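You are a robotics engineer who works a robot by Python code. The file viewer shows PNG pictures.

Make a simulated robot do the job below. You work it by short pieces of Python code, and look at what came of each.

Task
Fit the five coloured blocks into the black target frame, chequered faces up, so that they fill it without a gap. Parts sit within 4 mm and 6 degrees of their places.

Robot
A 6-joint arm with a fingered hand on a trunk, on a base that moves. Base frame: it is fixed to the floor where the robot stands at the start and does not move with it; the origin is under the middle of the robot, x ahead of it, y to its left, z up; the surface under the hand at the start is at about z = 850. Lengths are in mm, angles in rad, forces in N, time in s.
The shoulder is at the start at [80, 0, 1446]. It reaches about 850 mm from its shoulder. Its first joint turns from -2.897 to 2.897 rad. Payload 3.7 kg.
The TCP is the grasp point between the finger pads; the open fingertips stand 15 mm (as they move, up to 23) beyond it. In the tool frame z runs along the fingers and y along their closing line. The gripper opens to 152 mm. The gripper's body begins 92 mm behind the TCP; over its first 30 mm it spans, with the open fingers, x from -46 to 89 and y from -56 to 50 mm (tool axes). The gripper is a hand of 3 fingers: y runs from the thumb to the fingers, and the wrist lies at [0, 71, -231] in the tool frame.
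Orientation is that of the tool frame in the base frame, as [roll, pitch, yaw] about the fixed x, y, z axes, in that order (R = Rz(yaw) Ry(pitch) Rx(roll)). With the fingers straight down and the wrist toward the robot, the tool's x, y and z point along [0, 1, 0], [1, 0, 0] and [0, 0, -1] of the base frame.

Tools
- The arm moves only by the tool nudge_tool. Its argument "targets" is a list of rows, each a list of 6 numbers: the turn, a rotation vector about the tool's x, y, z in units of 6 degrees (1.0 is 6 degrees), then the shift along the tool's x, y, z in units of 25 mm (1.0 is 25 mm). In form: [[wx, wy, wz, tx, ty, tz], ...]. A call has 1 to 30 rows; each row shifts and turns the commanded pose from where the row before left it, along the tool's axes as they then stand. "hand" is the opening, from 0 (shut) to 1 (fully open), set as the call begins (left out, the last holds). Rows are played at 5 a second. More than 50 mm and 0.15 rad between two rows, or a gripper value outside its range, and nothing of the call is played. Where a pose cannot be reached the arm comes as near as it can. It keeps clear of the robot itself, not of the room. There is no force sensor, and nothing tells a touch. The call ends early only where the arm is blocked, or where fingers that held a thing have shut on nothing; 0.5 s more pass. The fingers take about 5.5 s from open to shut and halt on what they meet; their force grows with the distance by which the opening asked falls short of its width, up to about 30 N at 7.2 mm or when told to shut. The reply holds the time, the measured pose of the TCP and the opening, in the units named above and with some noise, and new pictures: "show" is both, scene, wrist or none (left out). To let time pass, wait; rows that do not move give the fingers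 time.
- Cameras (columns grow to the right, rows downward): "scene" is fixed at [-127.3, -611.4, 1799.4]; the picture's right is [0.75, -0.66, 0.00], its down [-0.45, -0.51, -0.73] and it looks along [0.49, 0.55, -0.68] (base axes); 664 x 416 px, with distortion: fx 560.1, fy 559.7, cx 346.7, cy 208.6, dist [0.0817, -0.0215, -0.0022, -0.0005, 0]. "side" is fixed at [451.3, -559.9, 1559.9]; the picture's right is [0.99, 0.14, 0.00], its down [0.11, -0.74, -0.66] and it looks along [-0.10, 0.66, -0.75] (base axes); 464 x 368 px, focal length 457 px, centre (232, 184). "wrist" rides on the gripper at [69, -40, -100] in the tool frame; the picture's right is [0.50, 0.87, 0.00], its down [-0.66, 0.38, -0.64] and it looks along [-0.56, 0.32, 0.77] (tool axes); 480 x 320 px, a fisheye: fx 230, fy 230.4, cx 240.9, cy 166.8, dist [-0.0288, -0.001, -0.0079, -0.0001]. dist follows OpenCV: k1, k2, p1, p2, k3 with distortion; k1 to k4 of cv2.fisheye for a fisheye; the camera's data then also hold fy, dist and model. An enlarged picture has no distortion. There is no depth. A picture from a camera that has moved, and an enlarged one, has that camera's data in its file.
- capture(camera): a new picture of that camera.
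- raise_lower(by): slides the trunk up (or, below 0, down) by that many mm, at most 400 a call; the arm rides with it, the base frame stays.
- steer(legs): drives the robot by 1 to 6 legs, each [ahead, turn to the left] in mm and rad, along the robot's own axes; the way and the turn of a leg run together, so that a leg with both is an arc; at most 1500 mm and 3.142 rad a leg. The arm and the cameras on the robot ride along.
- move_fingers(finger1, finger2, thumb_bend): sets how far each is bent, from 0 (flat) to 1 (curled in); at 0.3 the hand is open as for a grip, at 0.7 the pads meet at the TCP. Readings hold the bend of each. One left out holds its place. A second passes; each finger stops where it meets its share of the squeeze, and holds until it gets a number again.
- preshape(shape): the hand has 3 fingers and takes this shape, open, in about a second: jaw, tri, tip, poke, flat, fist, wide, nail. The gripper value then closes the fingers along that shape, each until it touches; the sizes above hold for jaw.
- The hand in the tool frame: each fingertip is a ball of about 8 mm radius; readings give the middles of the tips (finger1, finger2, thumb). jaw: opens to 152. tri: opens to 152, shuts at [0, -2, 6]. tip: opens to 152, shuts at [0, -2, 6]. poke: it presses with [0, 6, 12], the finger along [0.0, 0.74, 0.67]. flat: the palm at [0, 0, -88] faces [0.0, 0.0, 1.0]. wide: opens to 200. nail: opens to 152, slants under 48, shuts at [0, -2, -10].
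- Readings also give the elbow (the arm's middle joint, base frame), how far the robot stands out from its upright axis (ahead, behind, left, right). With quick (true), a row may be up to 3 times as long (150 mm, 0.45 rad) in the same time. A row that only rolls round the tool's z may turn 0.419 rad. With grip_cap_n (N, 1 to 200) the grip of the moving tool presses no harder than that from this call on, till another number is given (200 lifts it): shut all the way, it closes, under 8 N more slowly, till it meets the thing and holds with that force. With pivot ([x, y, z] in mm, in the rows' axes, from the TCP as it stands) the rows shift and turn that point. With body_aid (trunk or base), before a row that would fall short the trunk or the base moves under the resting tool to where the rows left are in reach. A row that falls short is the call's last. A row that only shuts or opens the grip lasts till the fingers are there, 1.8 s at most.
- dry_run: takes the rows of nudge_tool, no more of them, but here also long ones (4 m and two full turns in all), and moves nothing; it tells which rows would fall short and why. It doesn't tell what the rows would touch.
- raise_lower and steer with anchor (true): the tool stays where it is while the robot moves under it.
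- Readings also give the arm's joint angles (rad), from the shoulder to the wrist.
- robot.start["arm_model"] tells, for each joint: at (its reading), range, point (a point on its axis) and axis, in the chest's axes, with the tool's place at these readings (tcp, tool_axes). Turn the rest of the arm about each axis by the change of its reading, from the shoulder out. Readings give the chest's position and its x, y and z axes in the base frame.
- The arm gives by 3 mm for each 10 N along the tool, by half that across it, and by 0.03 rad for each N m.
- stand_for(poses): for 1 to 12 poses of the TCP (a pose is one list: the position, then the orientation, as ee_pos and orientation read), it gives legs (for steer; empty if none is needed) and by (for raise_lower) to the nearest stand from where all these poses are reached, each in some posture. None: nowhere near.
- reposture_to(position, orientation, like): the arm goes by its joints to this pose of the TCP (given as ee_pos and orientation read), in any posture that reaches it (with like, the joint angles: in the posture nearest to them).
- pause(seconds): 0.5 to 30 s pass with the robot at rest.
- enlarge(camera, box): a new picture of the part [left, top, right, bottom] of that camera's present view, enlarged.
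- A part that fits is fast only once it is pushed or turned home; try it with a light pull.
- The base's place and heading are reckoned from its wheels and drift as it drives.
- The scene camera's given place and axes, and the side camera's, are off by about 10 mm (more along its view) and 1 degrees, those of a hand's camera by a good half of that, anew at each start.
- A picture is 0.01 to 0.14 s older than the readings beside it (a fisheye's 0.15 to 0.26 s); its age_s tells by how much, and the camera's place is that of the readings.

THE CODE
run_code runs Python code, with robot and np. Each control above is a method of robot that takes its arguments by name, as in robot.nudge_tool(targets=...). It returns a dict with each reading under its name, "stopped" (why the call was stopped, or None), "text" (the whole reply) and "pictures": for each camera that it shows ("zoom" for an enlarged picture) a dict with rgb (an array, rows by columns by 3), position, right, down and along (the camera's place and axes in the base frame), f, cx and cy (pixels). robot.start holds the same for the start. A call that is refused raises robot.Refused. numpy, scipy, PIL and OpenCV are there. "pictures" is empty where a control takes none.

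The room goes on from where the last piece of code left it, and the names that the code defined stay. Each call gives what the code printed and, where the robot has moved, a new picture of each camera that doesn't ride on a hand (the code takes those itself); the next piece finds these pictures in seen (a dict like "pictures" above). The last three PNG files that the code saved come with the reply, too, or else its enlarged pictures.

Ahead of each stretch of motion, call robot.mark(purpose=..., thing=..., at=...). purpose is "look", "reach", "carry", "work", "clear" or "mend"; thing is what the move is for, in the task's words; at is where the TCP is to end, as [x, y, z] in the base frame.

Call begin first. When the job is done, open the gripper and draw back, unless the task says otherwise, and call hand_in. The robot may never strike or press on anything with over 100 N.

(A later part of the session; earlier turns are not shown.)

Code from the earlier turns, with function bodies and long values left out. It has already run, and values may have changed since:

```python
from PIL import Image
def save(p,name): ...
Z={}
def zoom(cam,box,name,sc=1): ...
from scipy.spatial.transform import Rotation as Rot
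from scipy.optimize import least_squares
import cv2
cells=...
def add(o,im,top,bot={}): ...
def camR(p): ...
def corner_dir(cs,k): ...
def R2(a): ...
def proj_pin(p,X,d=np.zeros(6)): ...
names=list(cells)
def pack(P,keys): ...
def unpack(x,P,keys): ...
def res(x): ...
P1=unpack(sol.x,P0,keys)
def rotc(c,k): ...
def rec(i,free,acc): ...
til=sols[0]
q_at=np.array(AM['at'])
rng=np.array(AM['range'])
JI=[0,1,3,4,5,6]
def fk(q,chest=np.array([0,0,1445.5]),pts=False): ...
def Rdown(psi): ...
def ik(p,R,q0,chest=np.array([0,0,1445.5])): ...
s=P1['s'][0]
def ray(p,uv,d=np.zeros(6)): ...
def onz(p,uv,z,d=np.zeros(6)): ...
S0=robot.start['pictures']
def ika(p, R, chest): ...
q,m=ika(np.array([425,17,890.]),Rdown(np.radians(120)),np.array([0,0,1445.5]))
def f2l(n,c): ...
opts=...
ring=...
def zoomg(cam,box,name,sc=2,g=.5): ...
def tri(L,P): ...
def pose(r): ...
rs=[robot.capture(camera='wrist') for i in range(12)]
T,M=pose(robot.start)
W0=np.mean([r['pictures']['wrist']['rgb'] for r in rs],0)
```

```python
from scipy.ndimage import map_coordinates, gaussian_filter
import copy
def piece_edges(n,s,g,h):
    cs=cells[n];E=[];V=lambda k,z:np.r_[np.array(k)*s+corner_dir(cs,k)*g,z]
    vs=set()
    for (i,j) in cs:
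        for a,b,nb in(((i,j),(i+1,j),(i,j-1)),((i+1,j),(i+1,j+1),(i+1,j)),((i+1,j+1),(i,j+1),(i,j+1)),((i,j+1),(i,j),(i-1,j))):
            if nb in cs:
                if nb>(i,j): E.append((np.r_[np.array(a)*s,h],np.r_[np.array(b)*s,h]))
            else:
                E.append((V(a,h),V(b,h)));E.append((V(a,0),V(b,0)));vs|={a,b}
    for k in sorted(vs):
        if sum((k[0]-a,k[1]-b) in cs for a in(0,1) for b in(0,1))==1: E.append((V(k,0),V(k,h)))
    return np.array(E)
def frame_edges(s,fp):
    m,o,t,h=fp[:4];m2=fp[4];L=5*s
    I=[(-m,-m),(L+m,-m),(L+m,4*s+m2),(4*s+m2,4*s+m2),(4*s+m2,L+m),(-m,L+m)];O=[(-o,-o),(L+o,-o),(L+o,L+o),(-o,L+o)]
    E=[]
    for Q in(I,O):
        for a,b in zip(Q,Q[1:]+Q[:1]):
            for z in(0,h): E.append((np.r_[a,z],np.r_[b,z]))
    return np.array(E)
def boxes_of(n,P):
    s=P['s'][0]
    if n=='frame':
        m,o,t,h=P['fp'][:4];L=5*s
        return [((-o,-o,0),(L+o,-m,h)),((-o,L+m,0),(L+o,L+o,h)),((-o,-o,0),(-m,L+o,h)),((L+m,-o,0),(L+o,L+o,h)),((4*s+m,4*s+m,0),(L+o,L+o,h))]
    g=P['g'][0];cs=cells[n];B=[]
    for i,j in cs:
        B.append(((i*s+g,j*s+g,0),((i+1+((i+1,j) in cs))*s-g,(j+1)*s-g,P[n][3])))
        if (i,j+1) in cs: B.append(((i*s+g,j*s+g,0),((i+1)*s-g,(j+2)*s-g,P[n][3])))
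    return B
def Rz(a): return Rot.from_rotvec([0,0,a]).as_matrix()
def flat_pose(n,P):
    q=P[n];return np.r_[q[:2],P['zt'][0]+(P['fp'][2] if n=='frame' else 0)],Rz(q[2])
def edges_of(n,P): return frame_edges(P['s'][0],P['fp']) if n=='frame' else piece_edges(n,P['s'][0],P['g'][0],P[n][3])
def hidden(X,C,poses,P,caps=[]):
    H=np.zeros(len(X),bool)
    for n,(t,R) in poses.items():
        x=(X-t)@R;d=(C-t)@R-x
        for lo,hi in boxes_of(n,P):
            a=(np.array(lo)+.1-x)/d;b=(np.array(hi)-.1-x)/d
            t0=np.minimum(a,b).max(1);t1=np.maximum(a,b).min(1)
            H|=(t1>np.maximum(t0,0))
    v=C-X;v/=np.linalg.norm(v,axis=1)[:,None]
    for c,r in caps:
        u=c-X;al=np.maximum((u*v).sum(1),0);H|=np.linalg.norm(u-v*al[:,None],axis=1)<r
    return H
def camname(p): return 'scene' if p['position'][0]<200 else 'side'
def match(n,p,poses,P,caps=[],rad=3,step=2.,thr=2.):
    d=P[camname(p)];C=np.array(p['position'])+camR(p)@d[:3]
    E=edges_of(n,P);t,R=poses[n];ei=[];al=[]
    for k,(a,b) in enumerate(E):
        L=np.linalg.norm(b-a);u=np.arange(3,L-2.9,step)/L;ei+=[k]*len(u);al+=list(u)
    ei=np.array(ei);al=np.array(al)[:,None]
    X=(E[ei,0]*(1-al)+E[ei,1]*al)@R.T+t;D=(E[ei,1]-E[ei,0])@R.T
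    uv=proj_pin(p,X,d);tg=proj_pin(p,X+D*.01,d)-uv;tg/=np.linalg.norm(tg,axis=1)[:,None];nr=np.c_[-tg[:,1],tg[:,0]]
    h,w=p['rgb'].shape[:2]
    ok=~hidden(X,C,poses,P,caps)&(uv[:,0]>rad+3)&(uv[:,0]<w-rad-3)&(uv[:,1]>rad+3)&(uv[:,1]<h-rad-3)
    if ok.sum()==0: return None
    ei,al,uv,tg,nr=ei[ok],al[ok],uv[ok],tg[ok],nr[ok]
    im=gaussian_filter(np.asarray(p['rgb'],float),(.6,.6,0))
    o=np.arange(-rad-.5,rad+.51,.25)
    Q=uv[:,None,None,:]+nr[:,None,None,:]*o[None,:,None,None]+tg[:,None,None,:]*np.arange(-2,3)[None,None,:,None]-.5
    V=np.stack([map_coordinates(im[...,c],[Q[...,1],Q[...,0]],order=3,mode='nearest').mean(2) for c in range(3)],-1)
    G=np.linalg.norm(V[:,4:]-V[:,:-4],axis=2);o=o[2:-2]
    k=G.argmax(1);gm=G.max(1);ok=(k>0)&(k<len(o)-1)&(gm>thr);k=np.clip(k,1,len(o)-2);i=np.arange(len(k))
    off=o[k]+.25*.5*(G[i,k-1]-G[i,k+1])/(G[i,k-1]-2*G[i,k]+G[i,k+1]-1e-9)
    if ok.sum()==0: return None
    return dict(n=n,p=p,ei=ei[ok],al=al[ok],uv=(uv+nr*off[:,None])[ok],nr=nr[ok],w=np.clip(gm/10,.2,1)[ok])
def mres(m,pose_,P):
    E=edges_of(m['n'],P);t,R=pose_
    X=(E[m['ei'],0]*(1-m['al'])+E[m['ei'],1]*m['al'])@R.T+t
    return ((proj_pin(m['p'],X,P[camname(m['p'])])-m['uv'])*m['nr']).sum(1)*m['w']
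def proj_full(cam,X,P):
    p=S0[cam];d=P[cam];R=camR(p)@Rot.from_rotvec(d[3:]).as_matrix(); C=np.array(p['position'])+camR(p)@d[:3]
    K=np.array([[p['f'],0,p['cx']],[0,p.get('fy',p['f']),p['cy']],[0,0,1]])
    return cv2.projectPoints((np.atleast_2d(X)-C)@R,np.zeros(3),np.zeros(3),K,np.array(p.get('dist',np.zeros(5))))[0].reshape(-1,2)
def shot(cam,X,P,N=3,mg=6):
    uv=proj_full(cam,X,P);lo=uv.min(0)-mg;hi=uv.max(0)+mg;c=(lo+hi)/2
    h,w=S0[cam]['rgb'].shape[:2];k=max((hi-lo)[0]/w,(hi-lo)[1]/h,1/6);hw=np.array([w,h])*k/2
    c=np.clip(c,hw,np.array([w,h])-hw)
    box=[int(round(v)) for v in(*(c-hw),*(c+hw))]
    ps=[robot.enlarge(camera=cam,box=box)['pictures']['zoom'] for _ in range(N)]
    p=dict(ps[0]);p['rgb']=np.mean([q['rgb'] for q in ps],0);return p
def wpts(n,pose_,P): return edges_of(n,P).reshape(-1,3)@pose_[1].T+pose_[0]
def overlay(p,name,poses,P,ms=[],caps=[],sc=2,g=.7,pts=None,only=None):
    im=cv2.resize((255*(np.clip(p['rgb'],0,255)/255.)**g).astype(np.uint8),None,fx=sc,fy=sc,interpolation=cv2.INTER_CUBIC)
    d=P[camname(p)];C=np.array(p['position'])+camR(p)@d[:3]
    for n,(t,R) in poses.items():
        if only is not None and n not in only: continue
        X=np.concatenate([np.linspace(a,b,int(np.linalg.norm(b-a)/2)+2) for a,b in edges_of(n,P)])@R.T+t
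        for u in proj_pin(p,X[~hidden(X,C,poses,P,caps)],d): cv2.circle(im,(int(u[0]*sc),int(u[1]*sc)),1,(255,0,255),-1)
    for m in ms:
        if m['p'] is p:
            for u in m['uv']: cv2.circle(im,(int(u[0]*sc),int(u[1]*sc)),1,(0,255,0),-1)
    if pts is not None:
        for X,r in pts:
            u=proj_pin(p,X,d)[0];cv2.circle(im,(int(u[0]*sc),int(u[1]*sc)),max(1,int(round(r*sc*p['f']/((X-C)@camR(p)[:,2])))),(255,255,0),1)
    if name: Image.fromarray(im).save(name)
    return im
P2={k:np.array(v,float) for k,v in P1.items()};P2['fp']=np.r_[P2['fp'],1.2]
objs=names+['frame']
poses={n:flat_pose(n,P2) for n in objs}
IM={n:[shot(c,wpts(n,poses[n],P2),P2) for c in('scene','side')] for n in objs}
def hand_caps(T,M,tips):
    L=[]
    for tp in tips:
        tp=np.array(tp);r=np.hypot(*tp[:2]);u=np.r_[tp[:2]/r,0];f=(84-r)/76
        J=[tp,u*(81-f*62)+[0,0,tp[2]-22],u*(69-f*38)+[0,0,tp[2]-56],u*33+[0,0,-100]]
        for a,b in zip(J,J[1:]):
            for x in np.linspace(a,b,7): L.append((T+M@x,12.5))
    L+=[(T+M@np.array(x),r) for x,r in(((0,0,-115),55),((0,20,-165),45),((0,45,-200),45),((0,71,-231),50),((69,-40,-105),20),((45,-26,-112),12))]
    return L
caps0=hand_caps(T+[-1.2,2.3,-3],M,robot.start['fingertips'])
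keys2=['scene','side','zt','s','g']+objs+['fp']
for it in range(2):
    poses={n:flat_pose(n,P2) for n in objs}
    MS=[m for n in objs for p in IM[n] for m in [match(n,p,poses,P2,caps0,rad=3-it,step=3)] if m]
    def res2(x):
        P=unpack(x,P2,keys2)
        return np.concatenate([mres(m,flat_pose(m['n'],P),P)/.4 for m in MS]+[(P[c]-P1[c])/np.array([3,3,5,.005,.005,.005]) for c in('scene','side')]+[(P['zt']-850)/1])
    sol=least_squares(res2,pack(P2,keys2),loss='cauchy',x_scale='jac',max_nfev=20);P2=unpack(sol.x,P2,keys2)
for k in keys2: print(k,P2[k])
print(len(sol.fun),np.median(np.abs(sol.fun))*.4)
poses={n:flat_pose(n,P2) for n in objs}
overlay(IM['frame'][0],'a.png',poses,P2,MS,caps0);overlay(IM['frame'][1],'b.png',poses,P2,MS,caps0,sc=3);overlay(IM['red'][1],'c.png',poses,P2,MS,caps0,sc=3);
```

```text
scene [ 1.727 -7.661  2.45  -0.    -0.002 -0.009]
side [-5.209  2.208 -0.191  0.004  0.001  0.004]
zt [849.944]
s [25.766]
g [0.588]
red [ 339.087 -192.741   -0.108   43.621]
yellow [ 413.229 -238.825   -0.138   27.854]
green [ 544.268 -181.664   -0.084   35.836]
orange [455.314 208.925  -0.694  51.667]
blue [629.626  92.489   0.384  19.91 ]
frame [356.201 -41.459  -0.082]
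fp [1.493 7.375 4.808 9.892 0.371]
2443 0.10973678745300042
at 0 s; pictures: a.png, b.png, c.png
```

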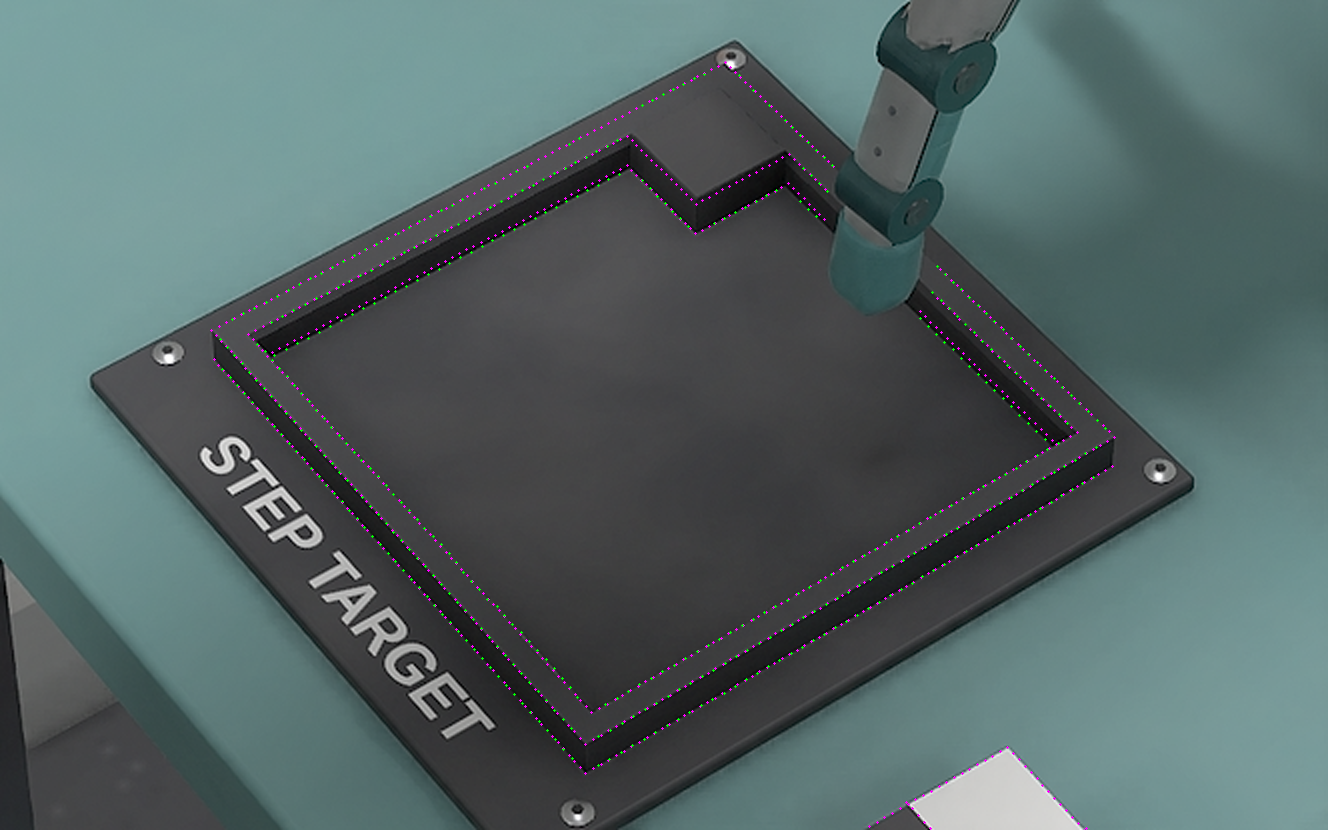

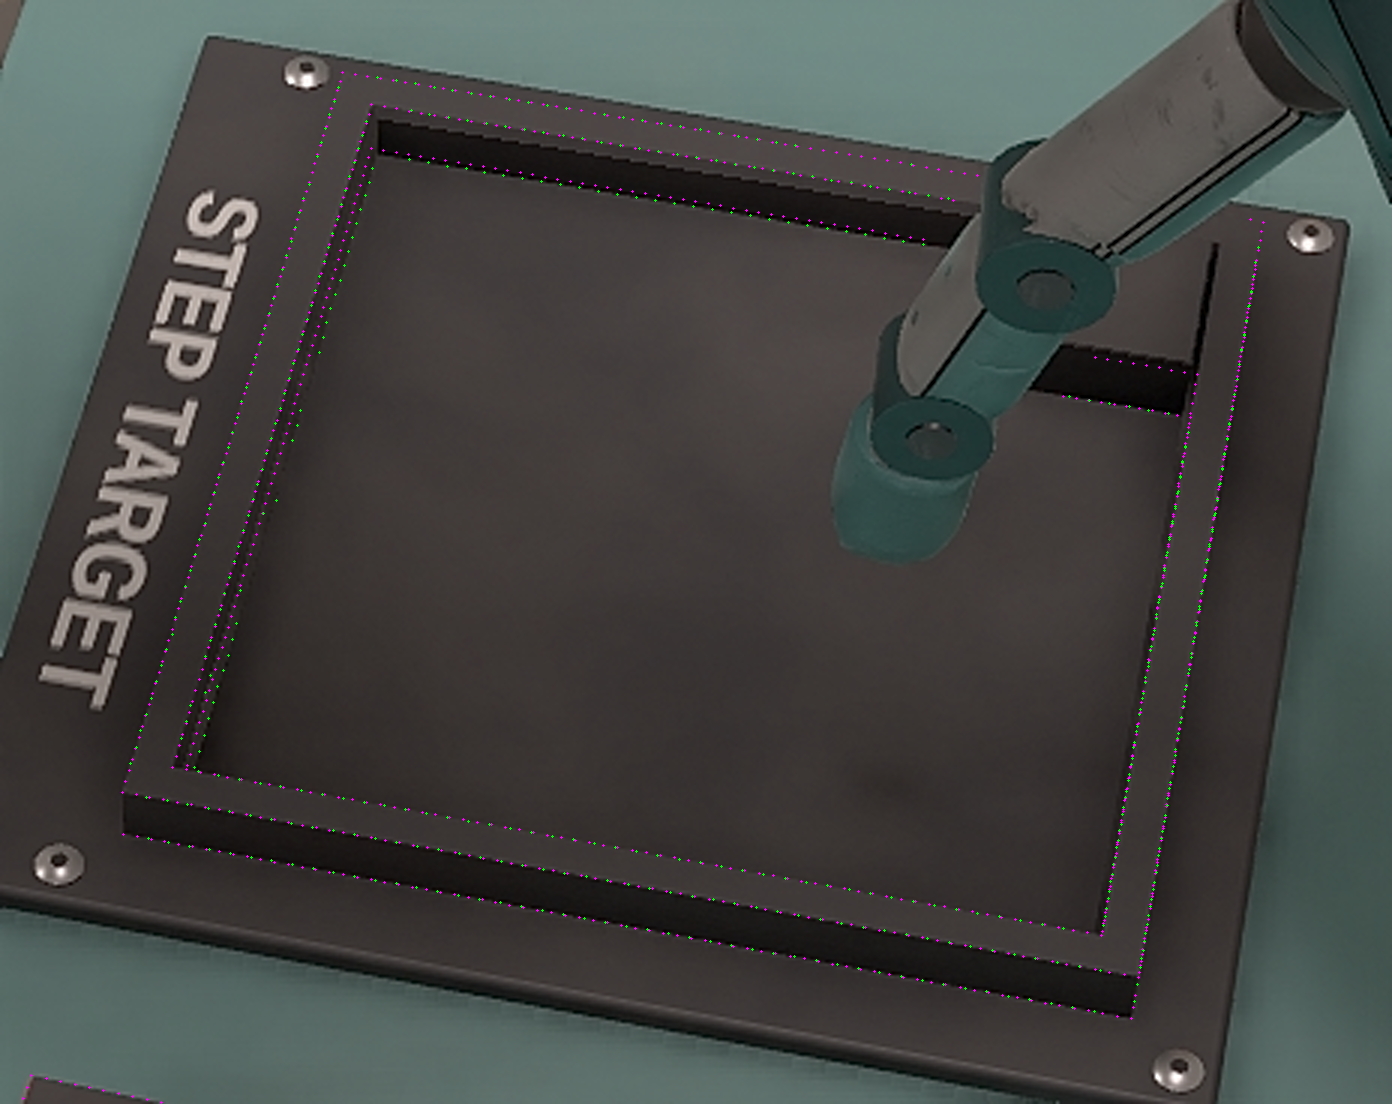

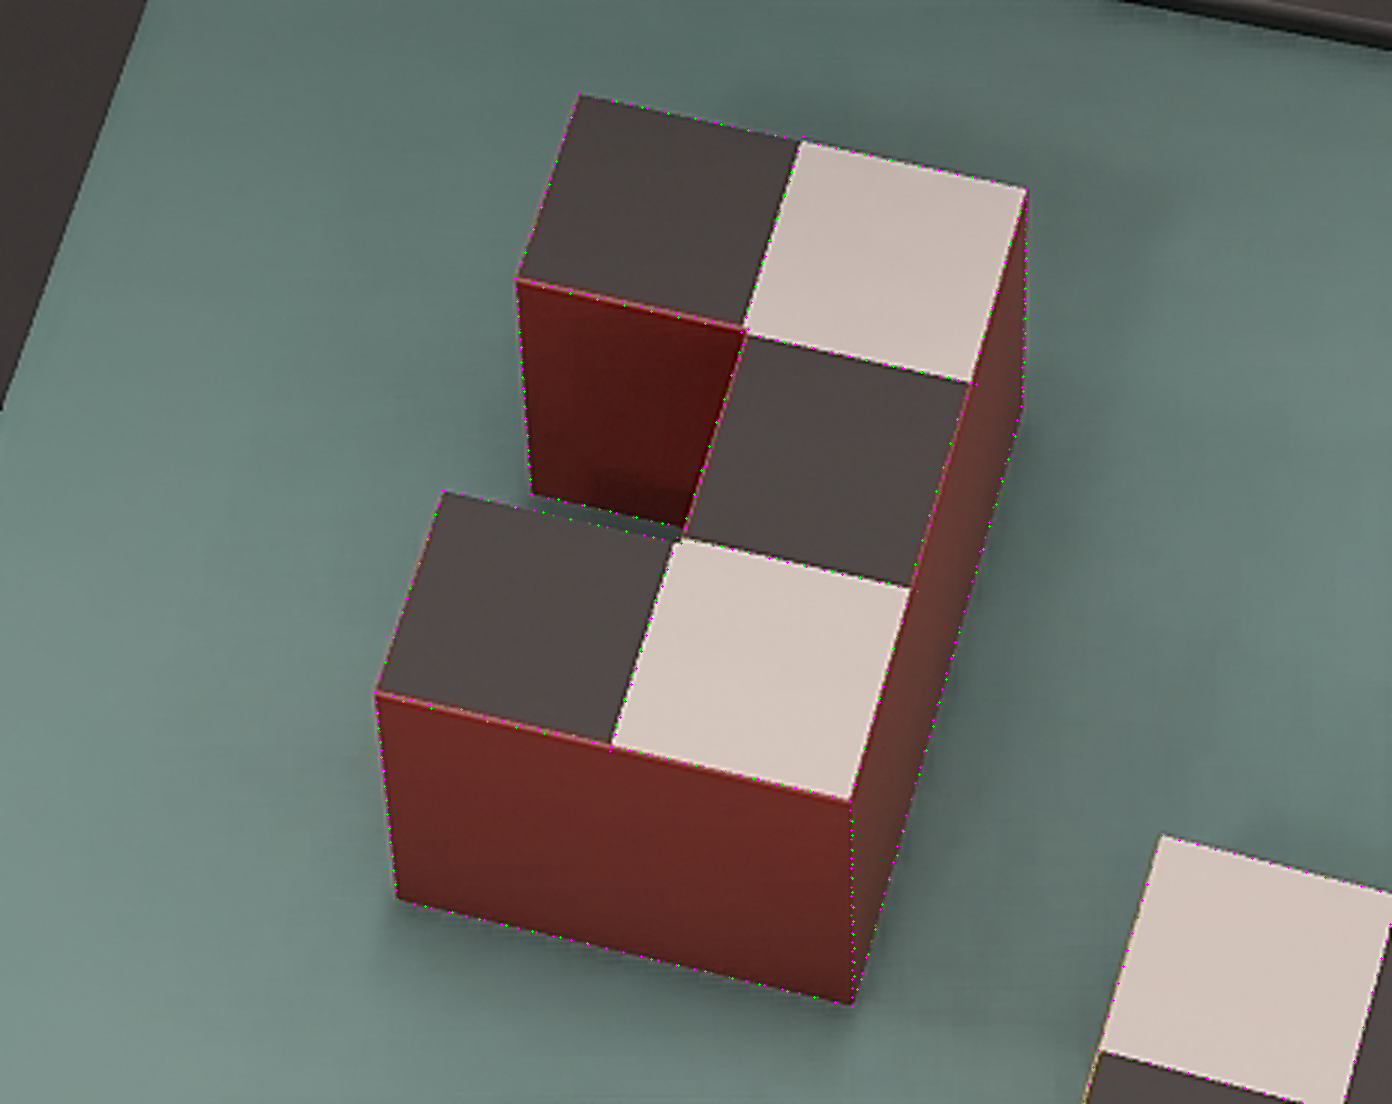

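```python
def frame_edges(s,fp):
    m,o,t,h,m2,mt,c=fp;L=5*s;K=4*s+m2
    E=[]
    def poly(Q,z):
        for a,b in zip(Q,Q[1:]): E.append((np.r_[a,z],np.r_[b,z]))
    for mm,z in((m,0),(m,h-c),(mt,h)): poly([(K,L+mm),(-mm,L+mm),(-mm,-mm),(L+mm,-mm),(L+mm,K)],z)
    for z in(0,h):
        poly([(L+m,K),(K,K),(K,L+m)],z);poly([(-o,-o),(L+o,-o),(L+o,L+o),(-o,L+o),(-o,-o)],z)
    return np.array(E)
_bo=boxes_of
def boxes_of(n,P):
    if n!='frame': return _bo(n,P)
    s=P['s'][0];m0,o,t,h0,m2,mt,c=P['fp'];L=5*s;B=[((4*s+m2,4*s+m2,0),(L+o,L+o,h0))]
    for m,h in((m0,h0-c),(mt,h0)): B+=[((-o,-o,0),(L+o,-m,h)),((-o,L+m,0),(L+o,L+o,h)),((-o,-o,0),(-m,L+o,h)),((L+m,-o,0),(L+o,L+o,h))]
    return B
P2['fp']=np.array([.3,7.4,4.8,10,.3,1.6,2.5])
t,R=poses['frame']
IM['frame']=[shot(c,t+R@np.array([x,y,5]),P2) for c in('scene','side') for x in(25,105) for y in(25,105)]
for it in range(3):
    poses={n:flat_pose(n,P2) for n in objs}
    MS=[m for n in objs for p in IM[n] for m in [match(n,p,poses,P2,caps0,rad=2,step=3)] if m]
    def res2(x):
        P=unpack(x,P2,keys2)
        cf=P['frame'][:2]+R2(P['frame'][2])@np.array([5,1])*P['s'][0];cf1=P1['frame'][:2]+R2(P1['frame'][2])@np.array([5,1])*P1['s'][0]+[1.2,-2.0]
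        return np.concatenate([mres(m,flat_pose(m['n'],P),P)/.4 for m in MS]+[P[c]/np.array([7,7,12,.012,.012,.012]) for c in('scene','side')]+[(P['zt']-850.5)/1,(P['s']-26)/.15,(cf-cf1)/1])
    sol=least_squares(res2,pack(P2,keys2),loss='cauchy',x_scale='jac',max_nfev=20);P2=unpack(sol.x,P2,keys2)
for k in keys2: print(k,P2[k])
print(len(sol.fun),np.median(np.abs(sol.fun))*.4)
poses={n:flat_pose(n,P2) for n in objs}
overlay(IM['frame'][3],'a.png',poses,P2,MS,caps0);overlay(IM['frame'][5],'b.png',poses,P2,MS,caps0,sc=3);
for nm,L in dict(tp=[('h_scene',(371,459)),('h1_side',(318,427))],td=[('h_scene',(313,620)),('h1_side',(217,566))],fp=[('h_scene',(974,377)),('h2_side',(402,346))],fd=[('h_scene',(1016,518)),('h2_side',(408,554))],
   tt=[('h_scene',(262,695)),('h1_side',(187,617))],ft=[('h_scene',(1034,582)),('h2_side',(446,652))]).items():
    X,e=tri(L,P2);print(nm,X,(X-T)@M,e)
tp=[(T+M@np.array(x),8.3) for x in robot.start['fingertips']]
Image.fromarray(np.hstack([overlay(Z[k],None,{},P2,pts=tp) for k in('h1_side','h2_side')])).save('c.png')
```

```text
scene [ 2.032 -8.079 -5.176 -0.    -0.001 -0.008]
side [-5.865  3.186 -6.565  0.004  0.002  0.006]
zt [850.437]
s [25.899]
g [0.589]
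red [ 339.054 -195.62    -0.11    43.843]
yellow [ 413.5   -242.086   -0.14    28.002]
green [ 545.31  -184.879   -0.086   36.043]
orange [456.602 207.918  -0.695  51.927]
blue [631.587  90.527   0.382  19.996]
frame [356.519 -43.617  -0.084]
fp [0.347 7.428 4.867 9.922 0.361 1.527 1.786]
4364 0.08897890676355794
tp [468.184 -33.624 972.432] [ -9.71  -69.54  -49.343] 0.11646331147661318
td [456.174 -33.157 939.009] [ -9.241 -81.603 -15.939] 0.06014527256391307
fp [563.894 -89.56  972.8  ] [-65.666  26.159 -49.559] 0.08164099338713275
fd [570.648 -98.512 938.775] [-74.618  32.857 -15.523] 0.2236831762539061
tt [452.6   -24.307 915.217] [ -0.39  -85.212   7.847] 0.4955512778999322
ft [580.159 -97.548 915.02 ] [-73.657  42.331   8.247] 0.12530076028338905
at 0 s; pictures: a.png, b.png, c.png
```

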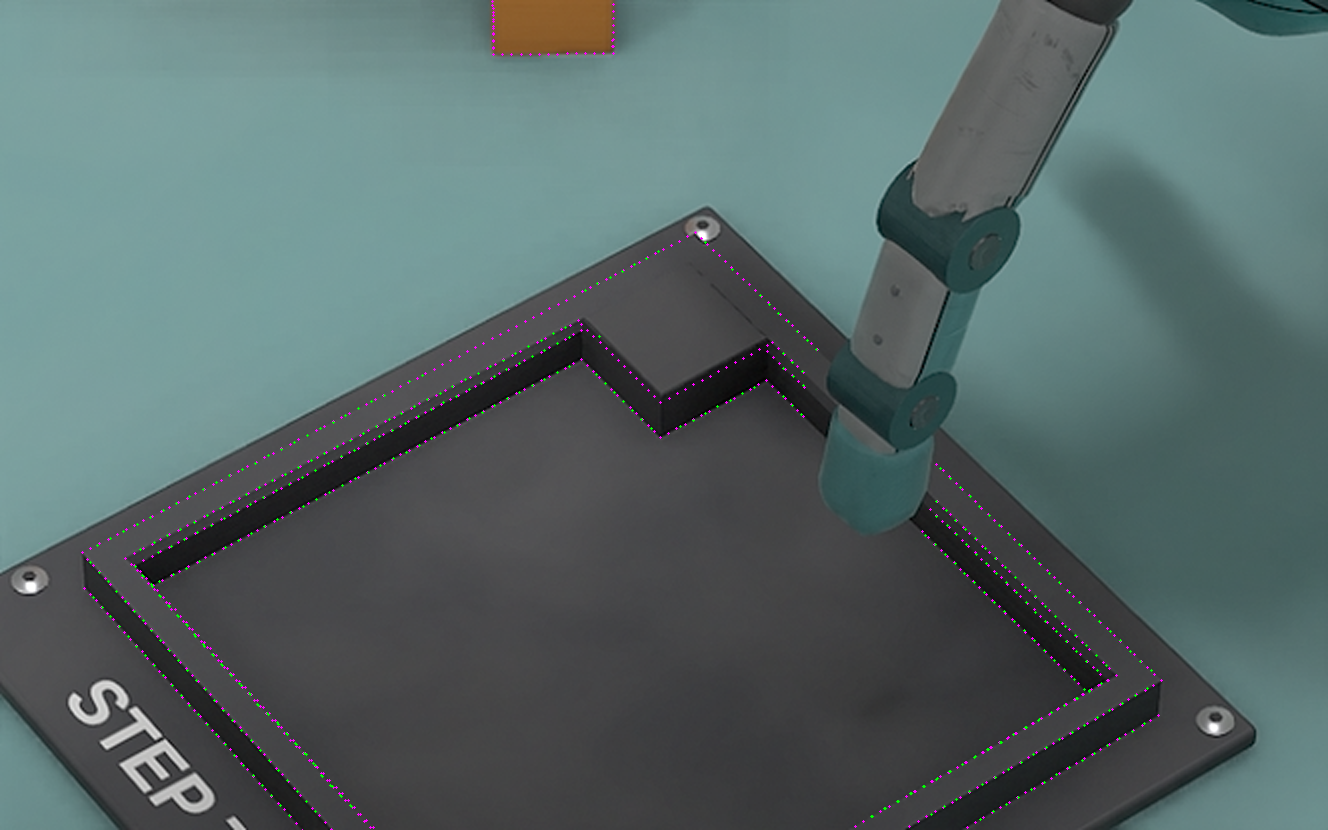

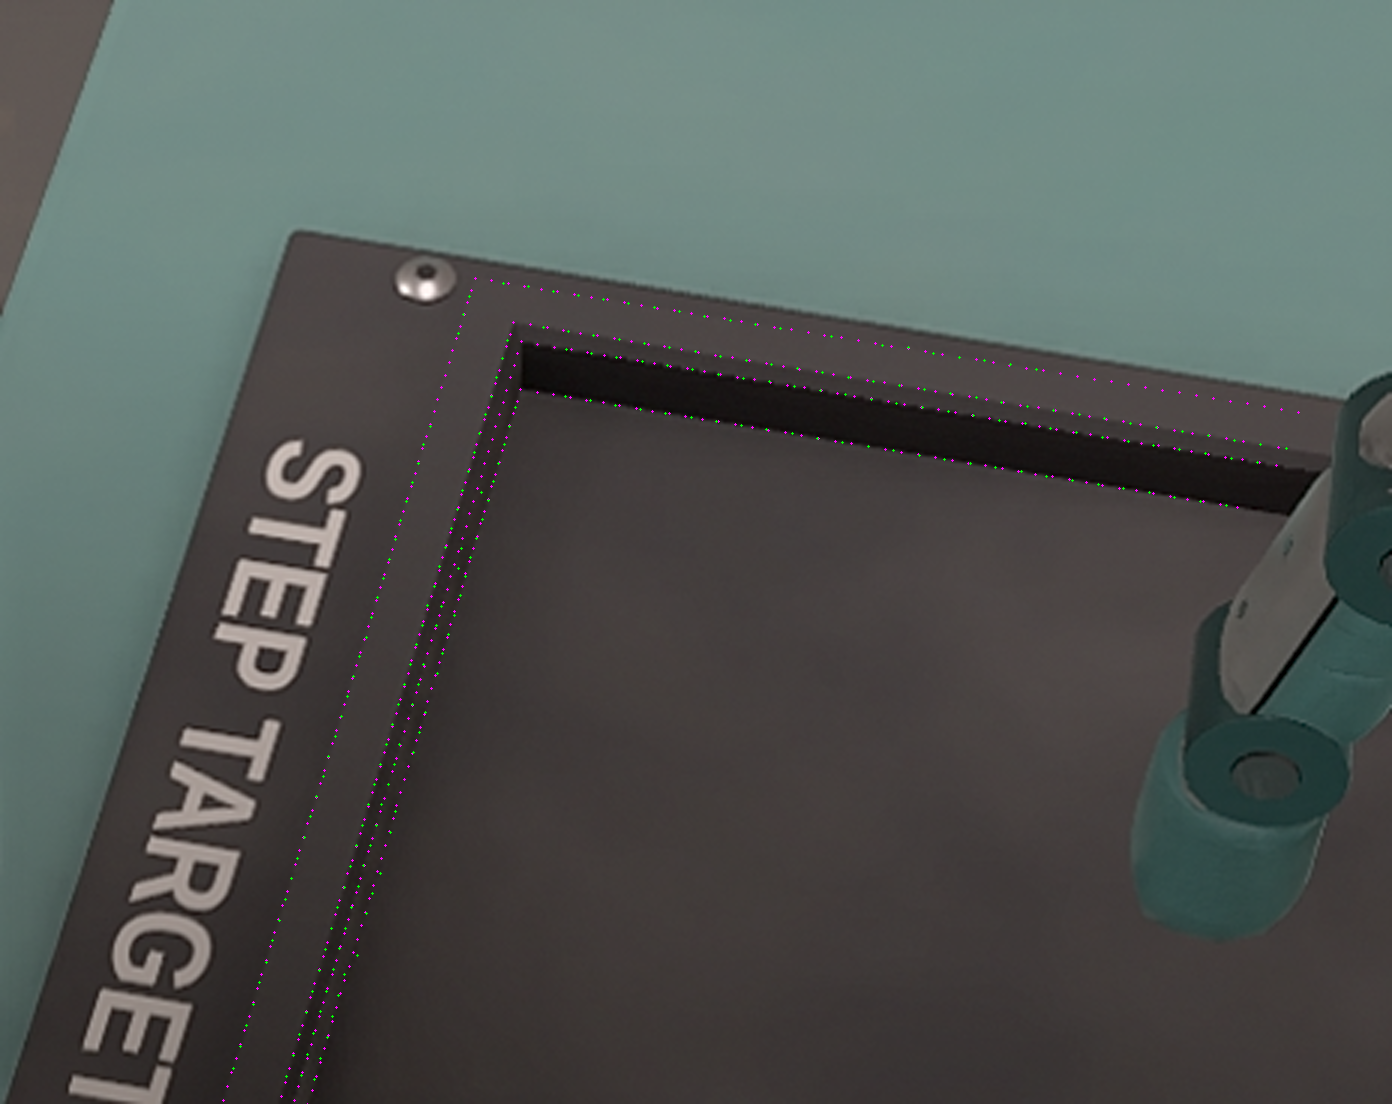

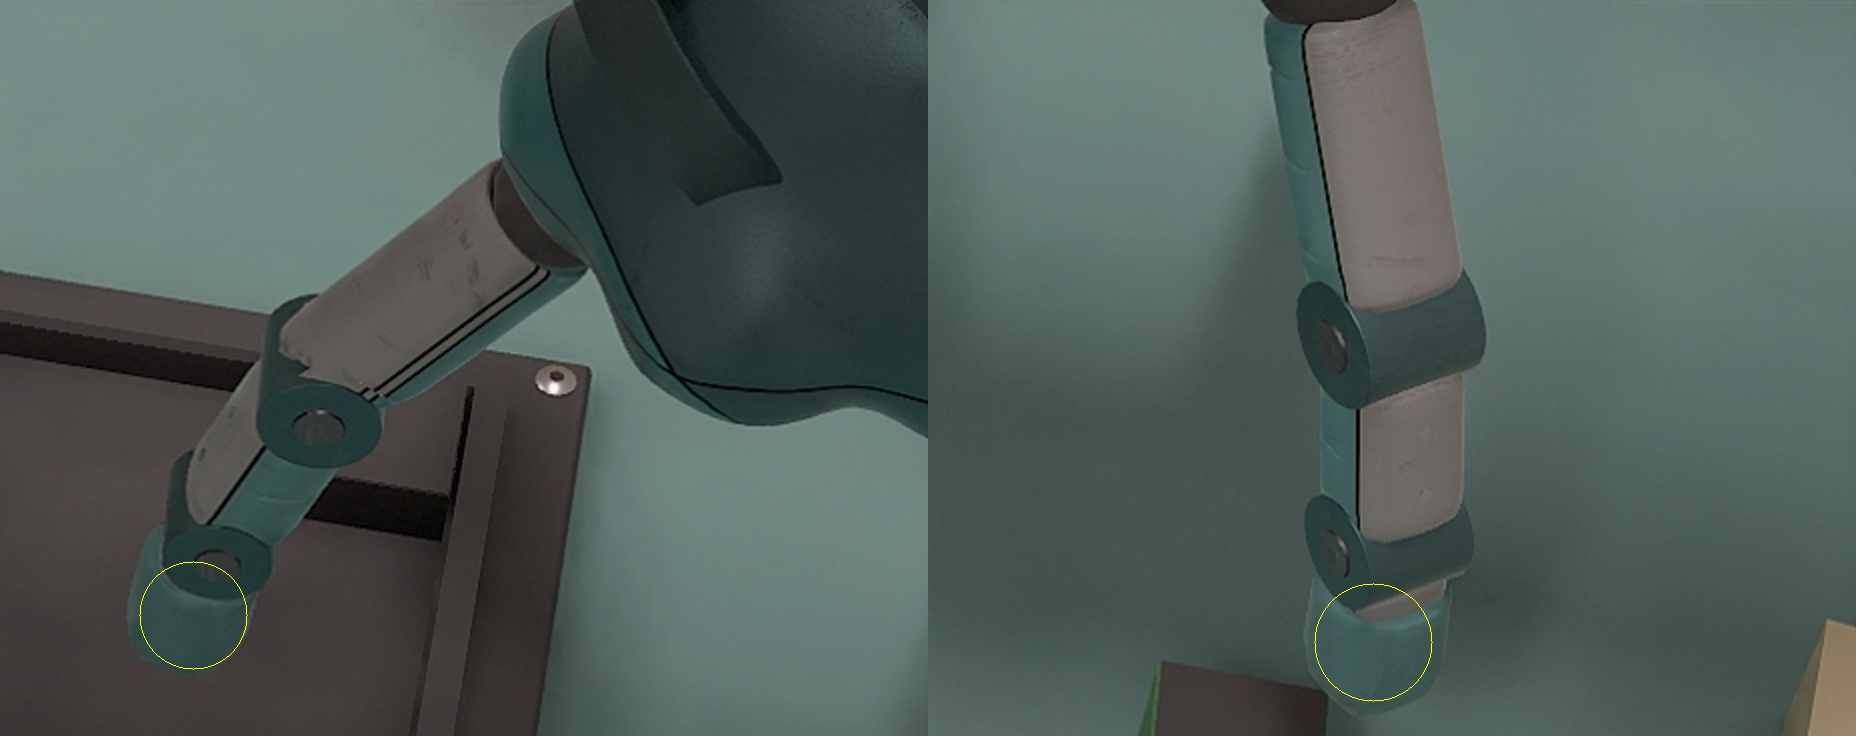

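```python
P=P2;s=P['s'][0]
leg=onz(Z['t1'],np.array([(388,716),(417,755),(464,727)])/2,0,P['scene']);print(leg)
c1=onz(S0['scene'],[(234,222)],850,P['scene'])[0];c2=onz(Z['t1'],np.array([(908,737)])/2,850,P['scene'])[0];print(c1,c2)
a=P['frame'][2];rel=(leg[:,:2]-c1[:2])@R2(a);print(rel)
leg2=c2[:2]+(rel*[1,-1])@R2(a).T;print(leg2,[np.linalg.norm(leg2-[b,0],axis=1).min() for b in(60,80,100)])
# check the mirrored leg against its visible vertical edges
for x in leg2: print(proj_pin(Z['t1'],[*x,700],P['scene'])*2)
def rpy(R): return Rot.from_matrix(R).as_euler('xyz')
def target_pose(n,bias=(0,0)):
    k,dx,dy=til[n];t,R=flat_pose('frame',P)
    return t+R@np.r_[dx*s+bias[0],dy*s+bias[1],0],R@Rz(k*np.pi/2)
def grasp_local(n,c_mm,head,z):
    # grasp given in frame axes (mm, deg) -> in the block's own axes
    k,dx,dy=til[n];Rk=Rz(k*np.pi/2)
    return Rk.T@np.r_[np.array(c_mm)-np.array([dx,dy])*s,z],Rk.T@Rdown(np.radians(head))
def comp(A,B): return A[0]+A[1]@B[0],A[1]@B[1]
def inv(A): return -A[1].T@A[0],A[1].T
def head(R): return np.degrees(np.arctan2(R[1,1],R[0,1]))
Gb=grasp_local('blue',(1.5*s+6.9,3.5*s),-120,26)
pk=comp(poses['blue'],Gb);pl=comp(target_pose('blue'),Gb)
print(pk[0],head(pk[1]),pl[0],head(pl[1]))
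print(robot.stand_for(poses=[[*map(float,x[0]),*map(float,rpy(x[1]))] for x in(pk,pl)])['text'])
for bx in(70,80,90):
    print(bx,[(dz,round(ika(pk[0],pk[1],np.array([bx,0,1445.5+dz]))[1],2)) for dz in range(-150,-40,10)])
```

```text
[[361.692 296.945   0.   ]
 [359.522 260.123   0.   ]
 [396.613 255.597   0.   ]]
[319.841 307.862 850.   ] [ 272.36 -262.01  850.  ]
[[ 42.621  -7.357]
 [ 43.556 -44.232]
 [ 80.896 -45.621]]
[[ 315.448 -258.264]
 [ 319.482 -221.599]
 [ 356.807 -223.355]] [np.float64(341.22837607004743), np.float64(326.27829383498323), np.float64(311.89460627002444)]
[[960.178 851.403]]
[[905.693 782.406]]
[[971.968 731.429]]
[646.761 138.482 876.437] 81.874770849443 [409.729  42.86  881.304] -124.82502752608954
legs: None
by: None
70 [(-150, np.float64(-0.01)), (-140, np.float64(0.02)), (-130, np.float64(0.05)), (-120, np.float64(0.08)), (-110, np.float64(0.12)), (-100, np.float64(0.09)), (-90, np.float64(0.05)), (-80, np.float64(0.01)), (-70, np.float64(-0.04)), (-60, np.float64(-0.08)), (-50, np.float64(-0.13))]
80 [(-150, np.float64(-0.06)), (-140, np.float64(-0.03)), (-130, np.float64(0.0)), (-120, np.float64(0.03)), (-110, np.float64(0.07)), (-100, np.float64(0.1)), (-90, np.float64(0.14)), (-80, np.float64(0.1)), (-70, np.float64(0.05)), (-60, np.float64(0.01)), (-50, np.float64(-0.05))]
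90 [(-150, np.float64(-0.09)), (-140, np.float64(-0.06)), (-130, np.float64(-0.04)), (-120, np.float64(-0.01)), (-110, np.float64(0.02)), (-100, np.float64(0.06)), (-90, np.float64(0.09)), (-80, np.float64(0.13)), (-70, np.float64(0.13)), (-60, np.float64(0.09)), (-50, np.float64(0.04))]
at 0 s; pictures: scene, side
```

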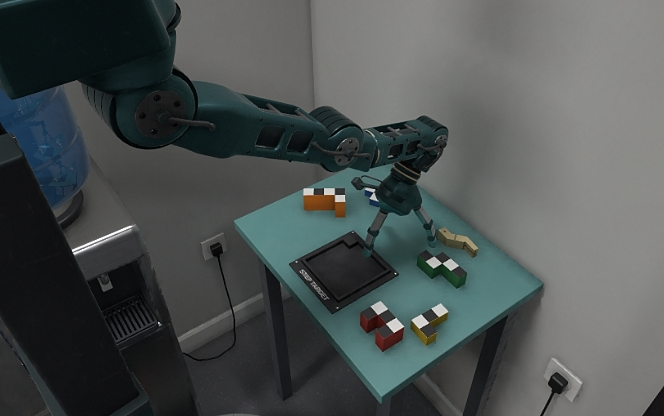

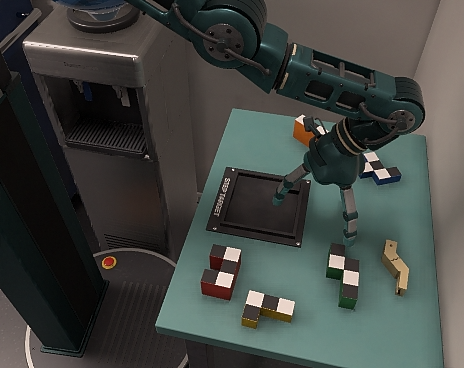

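```python
for x in(pk,pl): print(robot.stand_for(poses=[[*map(float,x[0]),*map(float,rpy(x[1]))]])['text'])
cmd=(np.array([537.8,-23.,923.]),Rdown(0))
def rows_of(path,c):
    rows=[]
    for p in path:
        d=comp(inv(c),p);rows.append([*map(float,Rot.from_matrix(d[1]).as_rotvec()/np.radians(6)),*map(float,d[0]/25)]);c=p
    return rows
for nm,x in (('pk',(pk[0]+[-90,0,80],pk[1])),('pk hov',(pk[0]+[-90,0,115],pk[1])),('pl',(pl[0]+[-90,0,-20],pl[1])),('pl2',(pl[0]+[-90,0,80],pl[1]))):
    print(nm,robot.dry_run(targets=rows_of([x],cmd))['text'])
```

```text
legs: None
by: None
legs: []
by: 0.0
pk every row is in reach
fingertips at the last pose, as now bent (base frame): [[490.0, 191.0, 950.0], [635.0, 171.0, 950.0], [545.0, 56.0, 950.0]]
pk hov would fall short: row 1 (row 1: joint 5 at its end (1 is at the shoulder); short by 159.0 mm and 1.274 rad; another posture of the arm reaches the last pose; with body_aid the robot looks for a place from which the rows are in reach)
fingertips at the last pose, as now bent (base frame): [[490.0, 191.0, 985.0], [635.0, 171.0, 985.0], [545.0, 56.0, 985.0]]
pl would fall short: row 1 (row 1: joint 5 at its end (1 is at the shoulder); short by 232.0 mm and 2.147 rad; another posture of the arm reaches the last pose; with body_aid the robot looks for a place from which the rows are in reach)
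fingertips at the last pose, as now bent (base frame): [[355.0, -32.0, 855.0], [236.0, 51.0, 855.0], [367.0, 113.0, 855.0]]
pl2 would fall short: row 1 (row 1: joint 5 at its end (1 is at the shoulder); short by 230.0 mm and 2.164 rad; another posture of the arm reaches the last pose; with body_aid the robot looks for a place from which the rows are in reach)
fingertips at the last pose, as now bent (base frame): [[355.0, -32.0, 955.0], [236.0, 51.0, 955.0], [367.0, 113.0, 955.0]]
at 0 s; pictures: scene, side
```

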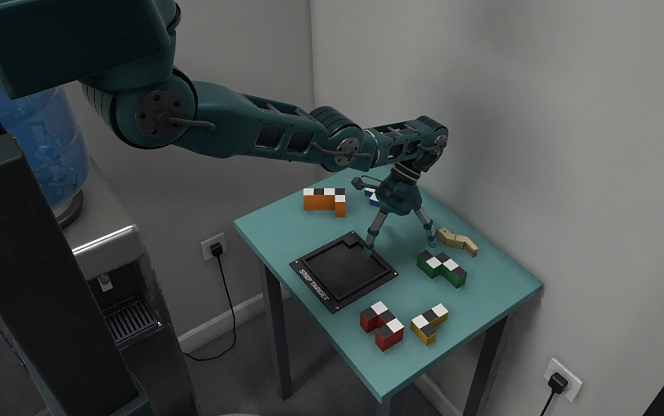

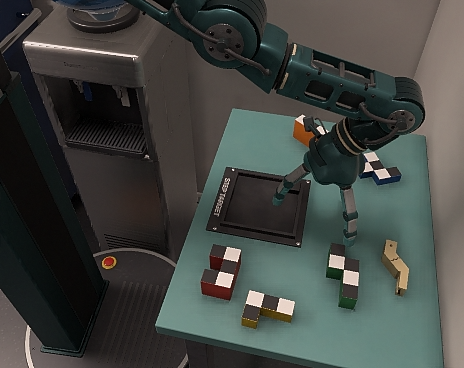

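```python
Z['f_scene']=S0['scene'];Z['f_side']=S0['side']
print('cooler corner',tri([('f_scene',(2*137,2*227)),('f_side',(272,114))],P))
def margins(p,R,chest):
    w=p+R@np.array([0,70.7,-230.6])-(chest+[79.9,0,0.1])
    b=np.arctan2(w[:,1],w[:,0]);rr=np.hypot(w[:,0],w[:,1]);D0=np.hypot(rr,w[:,2])
    l1=np.hypot(284.75,191.5);l2=np.hypot(244.1,100.7);D=np.minimum(D0,l1+l2-2)
    a1=np.arctan2(w[:,2],rr)-np.arccos((l1*l1+D*D-l2*l2)/(2*l1*D));e=np.pi-np.arccos((l1*l1+l2*l2-D*D)/(2*l1*l2))
    pit=np.arcsin(-.2554)+a1+e-np.arctan2(-100.7,244.1)
    fa=np.c_[np.cos(b)*np.cos(pit),np.sin(b)*np.cos(pit),np.sin(pit)];la=R@np.array([0,-.6428,.766])
    return 2.007-np.arccos((fa*la).sum(1)),l1+l2-D0
def toR(v): # heading, tilt x, tilt y
    return (Rot.from_rotvec(np.c_[v[:,1:3],np.zeros(len(v))])*Rot.from_rotvec(np.c_[np.zeros((len(v),2)),v[:,0]])).as_matrix()@Rdown(0)
def fromR(R,near=0):
    ax=np.cross([0,0,-1.],R[:,2]);n=np.linalg.norm(ax);tv=ax/max(n,1e-12)*np.arcsin(n)
    h=np.radians(head(Rot.from_rotvec(-tv).as_matrix()@R));return np.r_[h,tv[:2]]
def sstep(t,a,b):
    u=np.clip((t-a)/(b-a),0,1);return u*u*(3-2*u)
def trap(t,a,b,e=.2):
    u=np.clip((t-a)/(b-a),0,1);v=1/(1-e)
    return np.where(u<e,v*u*u/(2*e),np.where(u>1-e,1-v*(1-u)**2/(2*e),v*(u-e/2)))
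def plan(A,B,chest,N,zc=None,t0=0,t1=1,up=.3,dn=.3,e=.25,mq=.05,wpos=.02):
    t=np.linspace(0,1,N+1);a=np.r_[A[0],fromR(A[1])];b=np.r_[B[0],fromR(B[1])]
    u=trap(t,t0,t1,e);V=a+(b-a)*u[:,None]
    if zc is not None: V[:,2]=a[2]+(zc-a[2])*sstep(t,0,up)+(b[2]-zc)*sstep(t,1-dn,1)
    K=6;Bs=np.stack([np.sin(np.pi*(k+1)*u) for k in range(K)],1)
    m0,d0=margins(V[:,:3],toR(V[:,3:]),chest)
    need=np.minimum(mq,np.minimum(m0[0]+u*.3,m0[-1]+(1-u)*.3));needd=np.minimum(10,np.minimum(d0[0]+u*40,d0[-1]+(1-u)*40))
    def mk(x):
        W=V.copy();d=Bs@x.reshape(K,4);W[:,:2]+=d[:,:2]*100;W[:,4:]+=d[:,2:];return W,d
    def f(x):
        W,d=mk(x);m,dd=margins(W[:,:3],toR(W[:,3:]),chest)
        return np.r_[np.minimum(m-need,0)*100,np.minimum(dd-needd,0),(d[:,:2]*100*wpos).ravel(),(d[:,2:]*5).ravel(),(x.reshape(K,4)*(np.arange(1,K+1)**2)[:,None]*[1,1,2,2]).ravel()]
    W,d=mk(least_squares(f,np.zeros(K*4)).x);R=toR(W[:,3:]);m,dd=margins(W[:,:3],R,chest)
    path=[(W[i,:3],R[i]) for i in range(1,N+1)];rw=np.array(rows_of(path,A))
    print(f"plan: q5 margin {m.min():.3f} reach {dd.min():.0f} tilt {np.degrees(np.linalg.norm(W[:,4:],axis=1).max()):.1f} dev {np.abs(d[:,:2]).max()*100:.0f} step {np.linalg.norm(rw[:,3:],axis=1).max()*25:.0f}mm {np.radians(6)*np.linalg.norm(rw[:,:3],axis=1).max():.3f}rad")
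    return path
def show(path,k=2):
    for p in path[::-1][::k][::-1]: print(p[0].round(0),np.degrees(fromR(p[1])).round(0))
def fermat(Q):
    Q=np.array(Q,float);c=Q.mean(0)
    for _ in range(500): w=1/np.linalg.norm(Q-c,axis=1);c=w@Q/w.sum()
    d=c-Q[0];return c,np.degrees(np.arctan2(d[1],d[0])),np.linalg.norm(Q-c,axis=1)
rho=7.8
gy=fermat([(2*s+rho,1.68*s),(-rho,1.3*s),(-rho,2.9*s)]);gg=fermat([(2.6*s,-rho),(2.25*s,2*s+rho),(3.7*s,2*s+rho)]);print(gy,gg)
for n,c,h,z in(('blue',(1.5*s+6.9,3.5*s),-120,26),('yellow',gy[0],gy[1],34),('green',gg[0],gg[1]+120,37),('red',(3.5*s+6.9,3.5*s),120,48),('red',(3.5*s+6.9,3.5*s),-120,48),('orange',(4.5*s+6.9,1.5*s),120,59),('orange',(4.5*s+6.9,1.5*s),-120,59)):
    G=grasp_local(n,c,h,z)
    for x in(comp(poses[n],G),comp(target_pose(n),G)):
        print(n,x[0].round(),round(head(x[1])),[(dz,[float(round(ika(x[0]+[0,0,u],x[1],np.array([90,0,1445.5+dz]))[1],2)) for u in(0,40)]) for dz in(-75,-25,25)])
pre=(pk[0]+[-90,0,98],pk[1])
path=plan(cmd,pre,np.array([0,0,1445.5]),15,e=.25);show(path)
print(robot.dry_run(targets=rows_of(path,cmd))['text'])
```

```text
cooler corner (array([101.337, 302.04 , 980.314]), np.float64(1.1783203726281581))
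(array([ 3.637, 49.403]), np.float64(173.98798193852394), array([56.27 , 19.453, 28.133])) (array([72.873, 49.163]), np.float64(84.44837281926942), array([57.231, 17.947, 25.213]))
blue [647. 138. 876.] 82 [(-75, [0.15, 0.01]), (-25, [-0.09, 0.11]), (25, [-0.36, -0.14])]
blue [410.  43. 881.] -125 [(-75, [0.3, 0.18]), (-25, [0.47, 0.33]), (25, [0.66, 0.5])]
yellow [ 444. -198.  884.] 76 [(-75, [0.2, 0.09]), (-25, [0.35, 0.23]), (25, [0.49, 0.38])]
yellow [364.   5. 889.] 169 [(-75, [0.12, -0.02]), (-25, [0.23, 0.15]), (25, [0.29, 0.24])]
green [ 554. -112.  887.] -70 [(-75, [-0.25, -0.35]), (-25, [-0.1, -0.22]), (25, [0.09, -0.06])]
green [433.  -1. 892.] -160 [(-75, [0.26, 0.14]), (-25, [0.34, 0.29]), (25, [0.4, 0.35])]
red [ 389. -162.  898.] 114 [(-75, [0.28, 0.17]), (-25, [0.44, 0.31]), (25, [0.61, 0.48])]
red [461.  39. 903.] 115 [(-75, [0.07, -0.04]), (-25, [0.21, 0.1]), (25, [0.36, 0.24])]
red [ 389. -162.  898.] -126 [(-75, [-0.11, -0.22]), (-25, [0.02, -0.09]), (25, [0.17, 0.05])]
red [461.  39. 903.] -125 [(-75, [0.31, 0.18]), (-25, [0.48, 0.35]), (25, [0.64, 0.51])]
orange [536. 202. 909.] 170 [(-75, [0.47, 0.35]), (-25, [0.63, 0.51]), (25, [0.72, 0.65])]
orange [483. -15. 914.] 115 [(-75, [0.16, 0.04]), (-25, [0.31, 0.19]), (25, [0.45, 0.34])]
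orange [536. 202. 909.] -70 [(-75, [0.11, 0.01]), (-25, [0.24, 0.14]), (25, [0.39, 0.27])]
orange [483. -15. 914.] -125 [(-75, [0.19, 0.07]), (-25, [0.35, 0.23]), (25, [0.5, 0.38])]
plan: q5 margin -0.001 reach 3 tilt 9.1 dev 39 step 18mm 0.130rad
[541. -22. 924.] [ 1.  0. -1.]
[565.  -9. 928.] [ 9.  1. -6.]
[582.  17. 937.] [23.  2. -9.]
[579.  46. 946.] [37.  2. -6.]
[572.  77. 956.] [52.  2. -3.]
[564. 108. 965.] [66.  0. -0.]
[558. 131. 972.] [78.  0.  0.]
[557. 138. 974.] [82.  0.  0.]
every row is in reach
fingertips at the last pose, as now bent (base frame): [[490.0, 191.0, 968.0], [635.0, 171.0, 968.0], [545.0, 56.0, 968.0]]
at 0 s; pictures: scene, side
```

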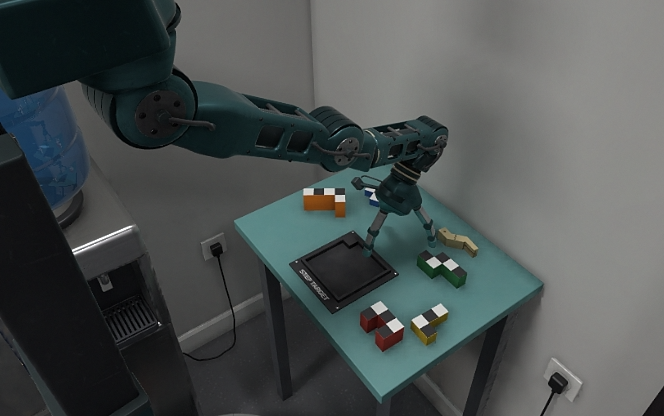

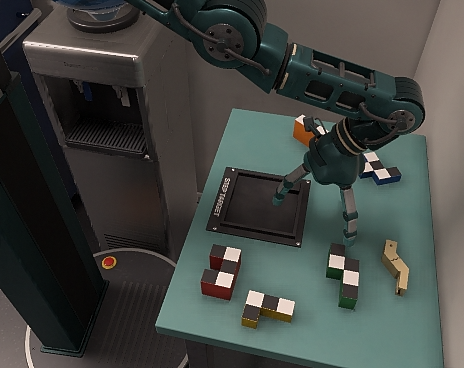

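```python
C,v=ray(S0['scene'],[(170,50),(10,98),(167,35),(0,65)],P['scene']);print(C+v*((-304-C[1])/v[:,1])[:,None])
print(onz(S0['side'],[(136,57),(25,43)],980,P['side']))
for c in('scene','side'): print(proj_full(c,np.array([[0,304,100],[0,-304,100],[0,304,200],[100,302,0],[100,302,250],[0,268,250.]]),P))
zoomg('scene',[0,0,400,250],'t1');zoomg('scene',[60,260,310,416],'t2');zoomg('side',[0,0,464,368],'t3');
```

```text
[[   3.884 -304.    1645.516]
 [ -85.742 -304.    1647.278]
 [   4.22  -304.    1654.85 ]
 [ -83.328 -304.    1665.055]]
[[ 100.958  304.538  980.   ]
 [-176.556  326.527  980.   ]]
[[175.486 448.551]
 [297.563 641.377]
 [168.81  432.991]
 [210.204 442.136]
 [197.16  403.081]
 [171.379 434.055]]
[[147.216 260.999]
 [ 91.463 441.698]
 [143.274 245.831]
 [175.817 278.471]
 [169.024 241.453]
 [138.331 246.252]]
at 0 s; pictures: t1.png, t2.png, t3.png
```

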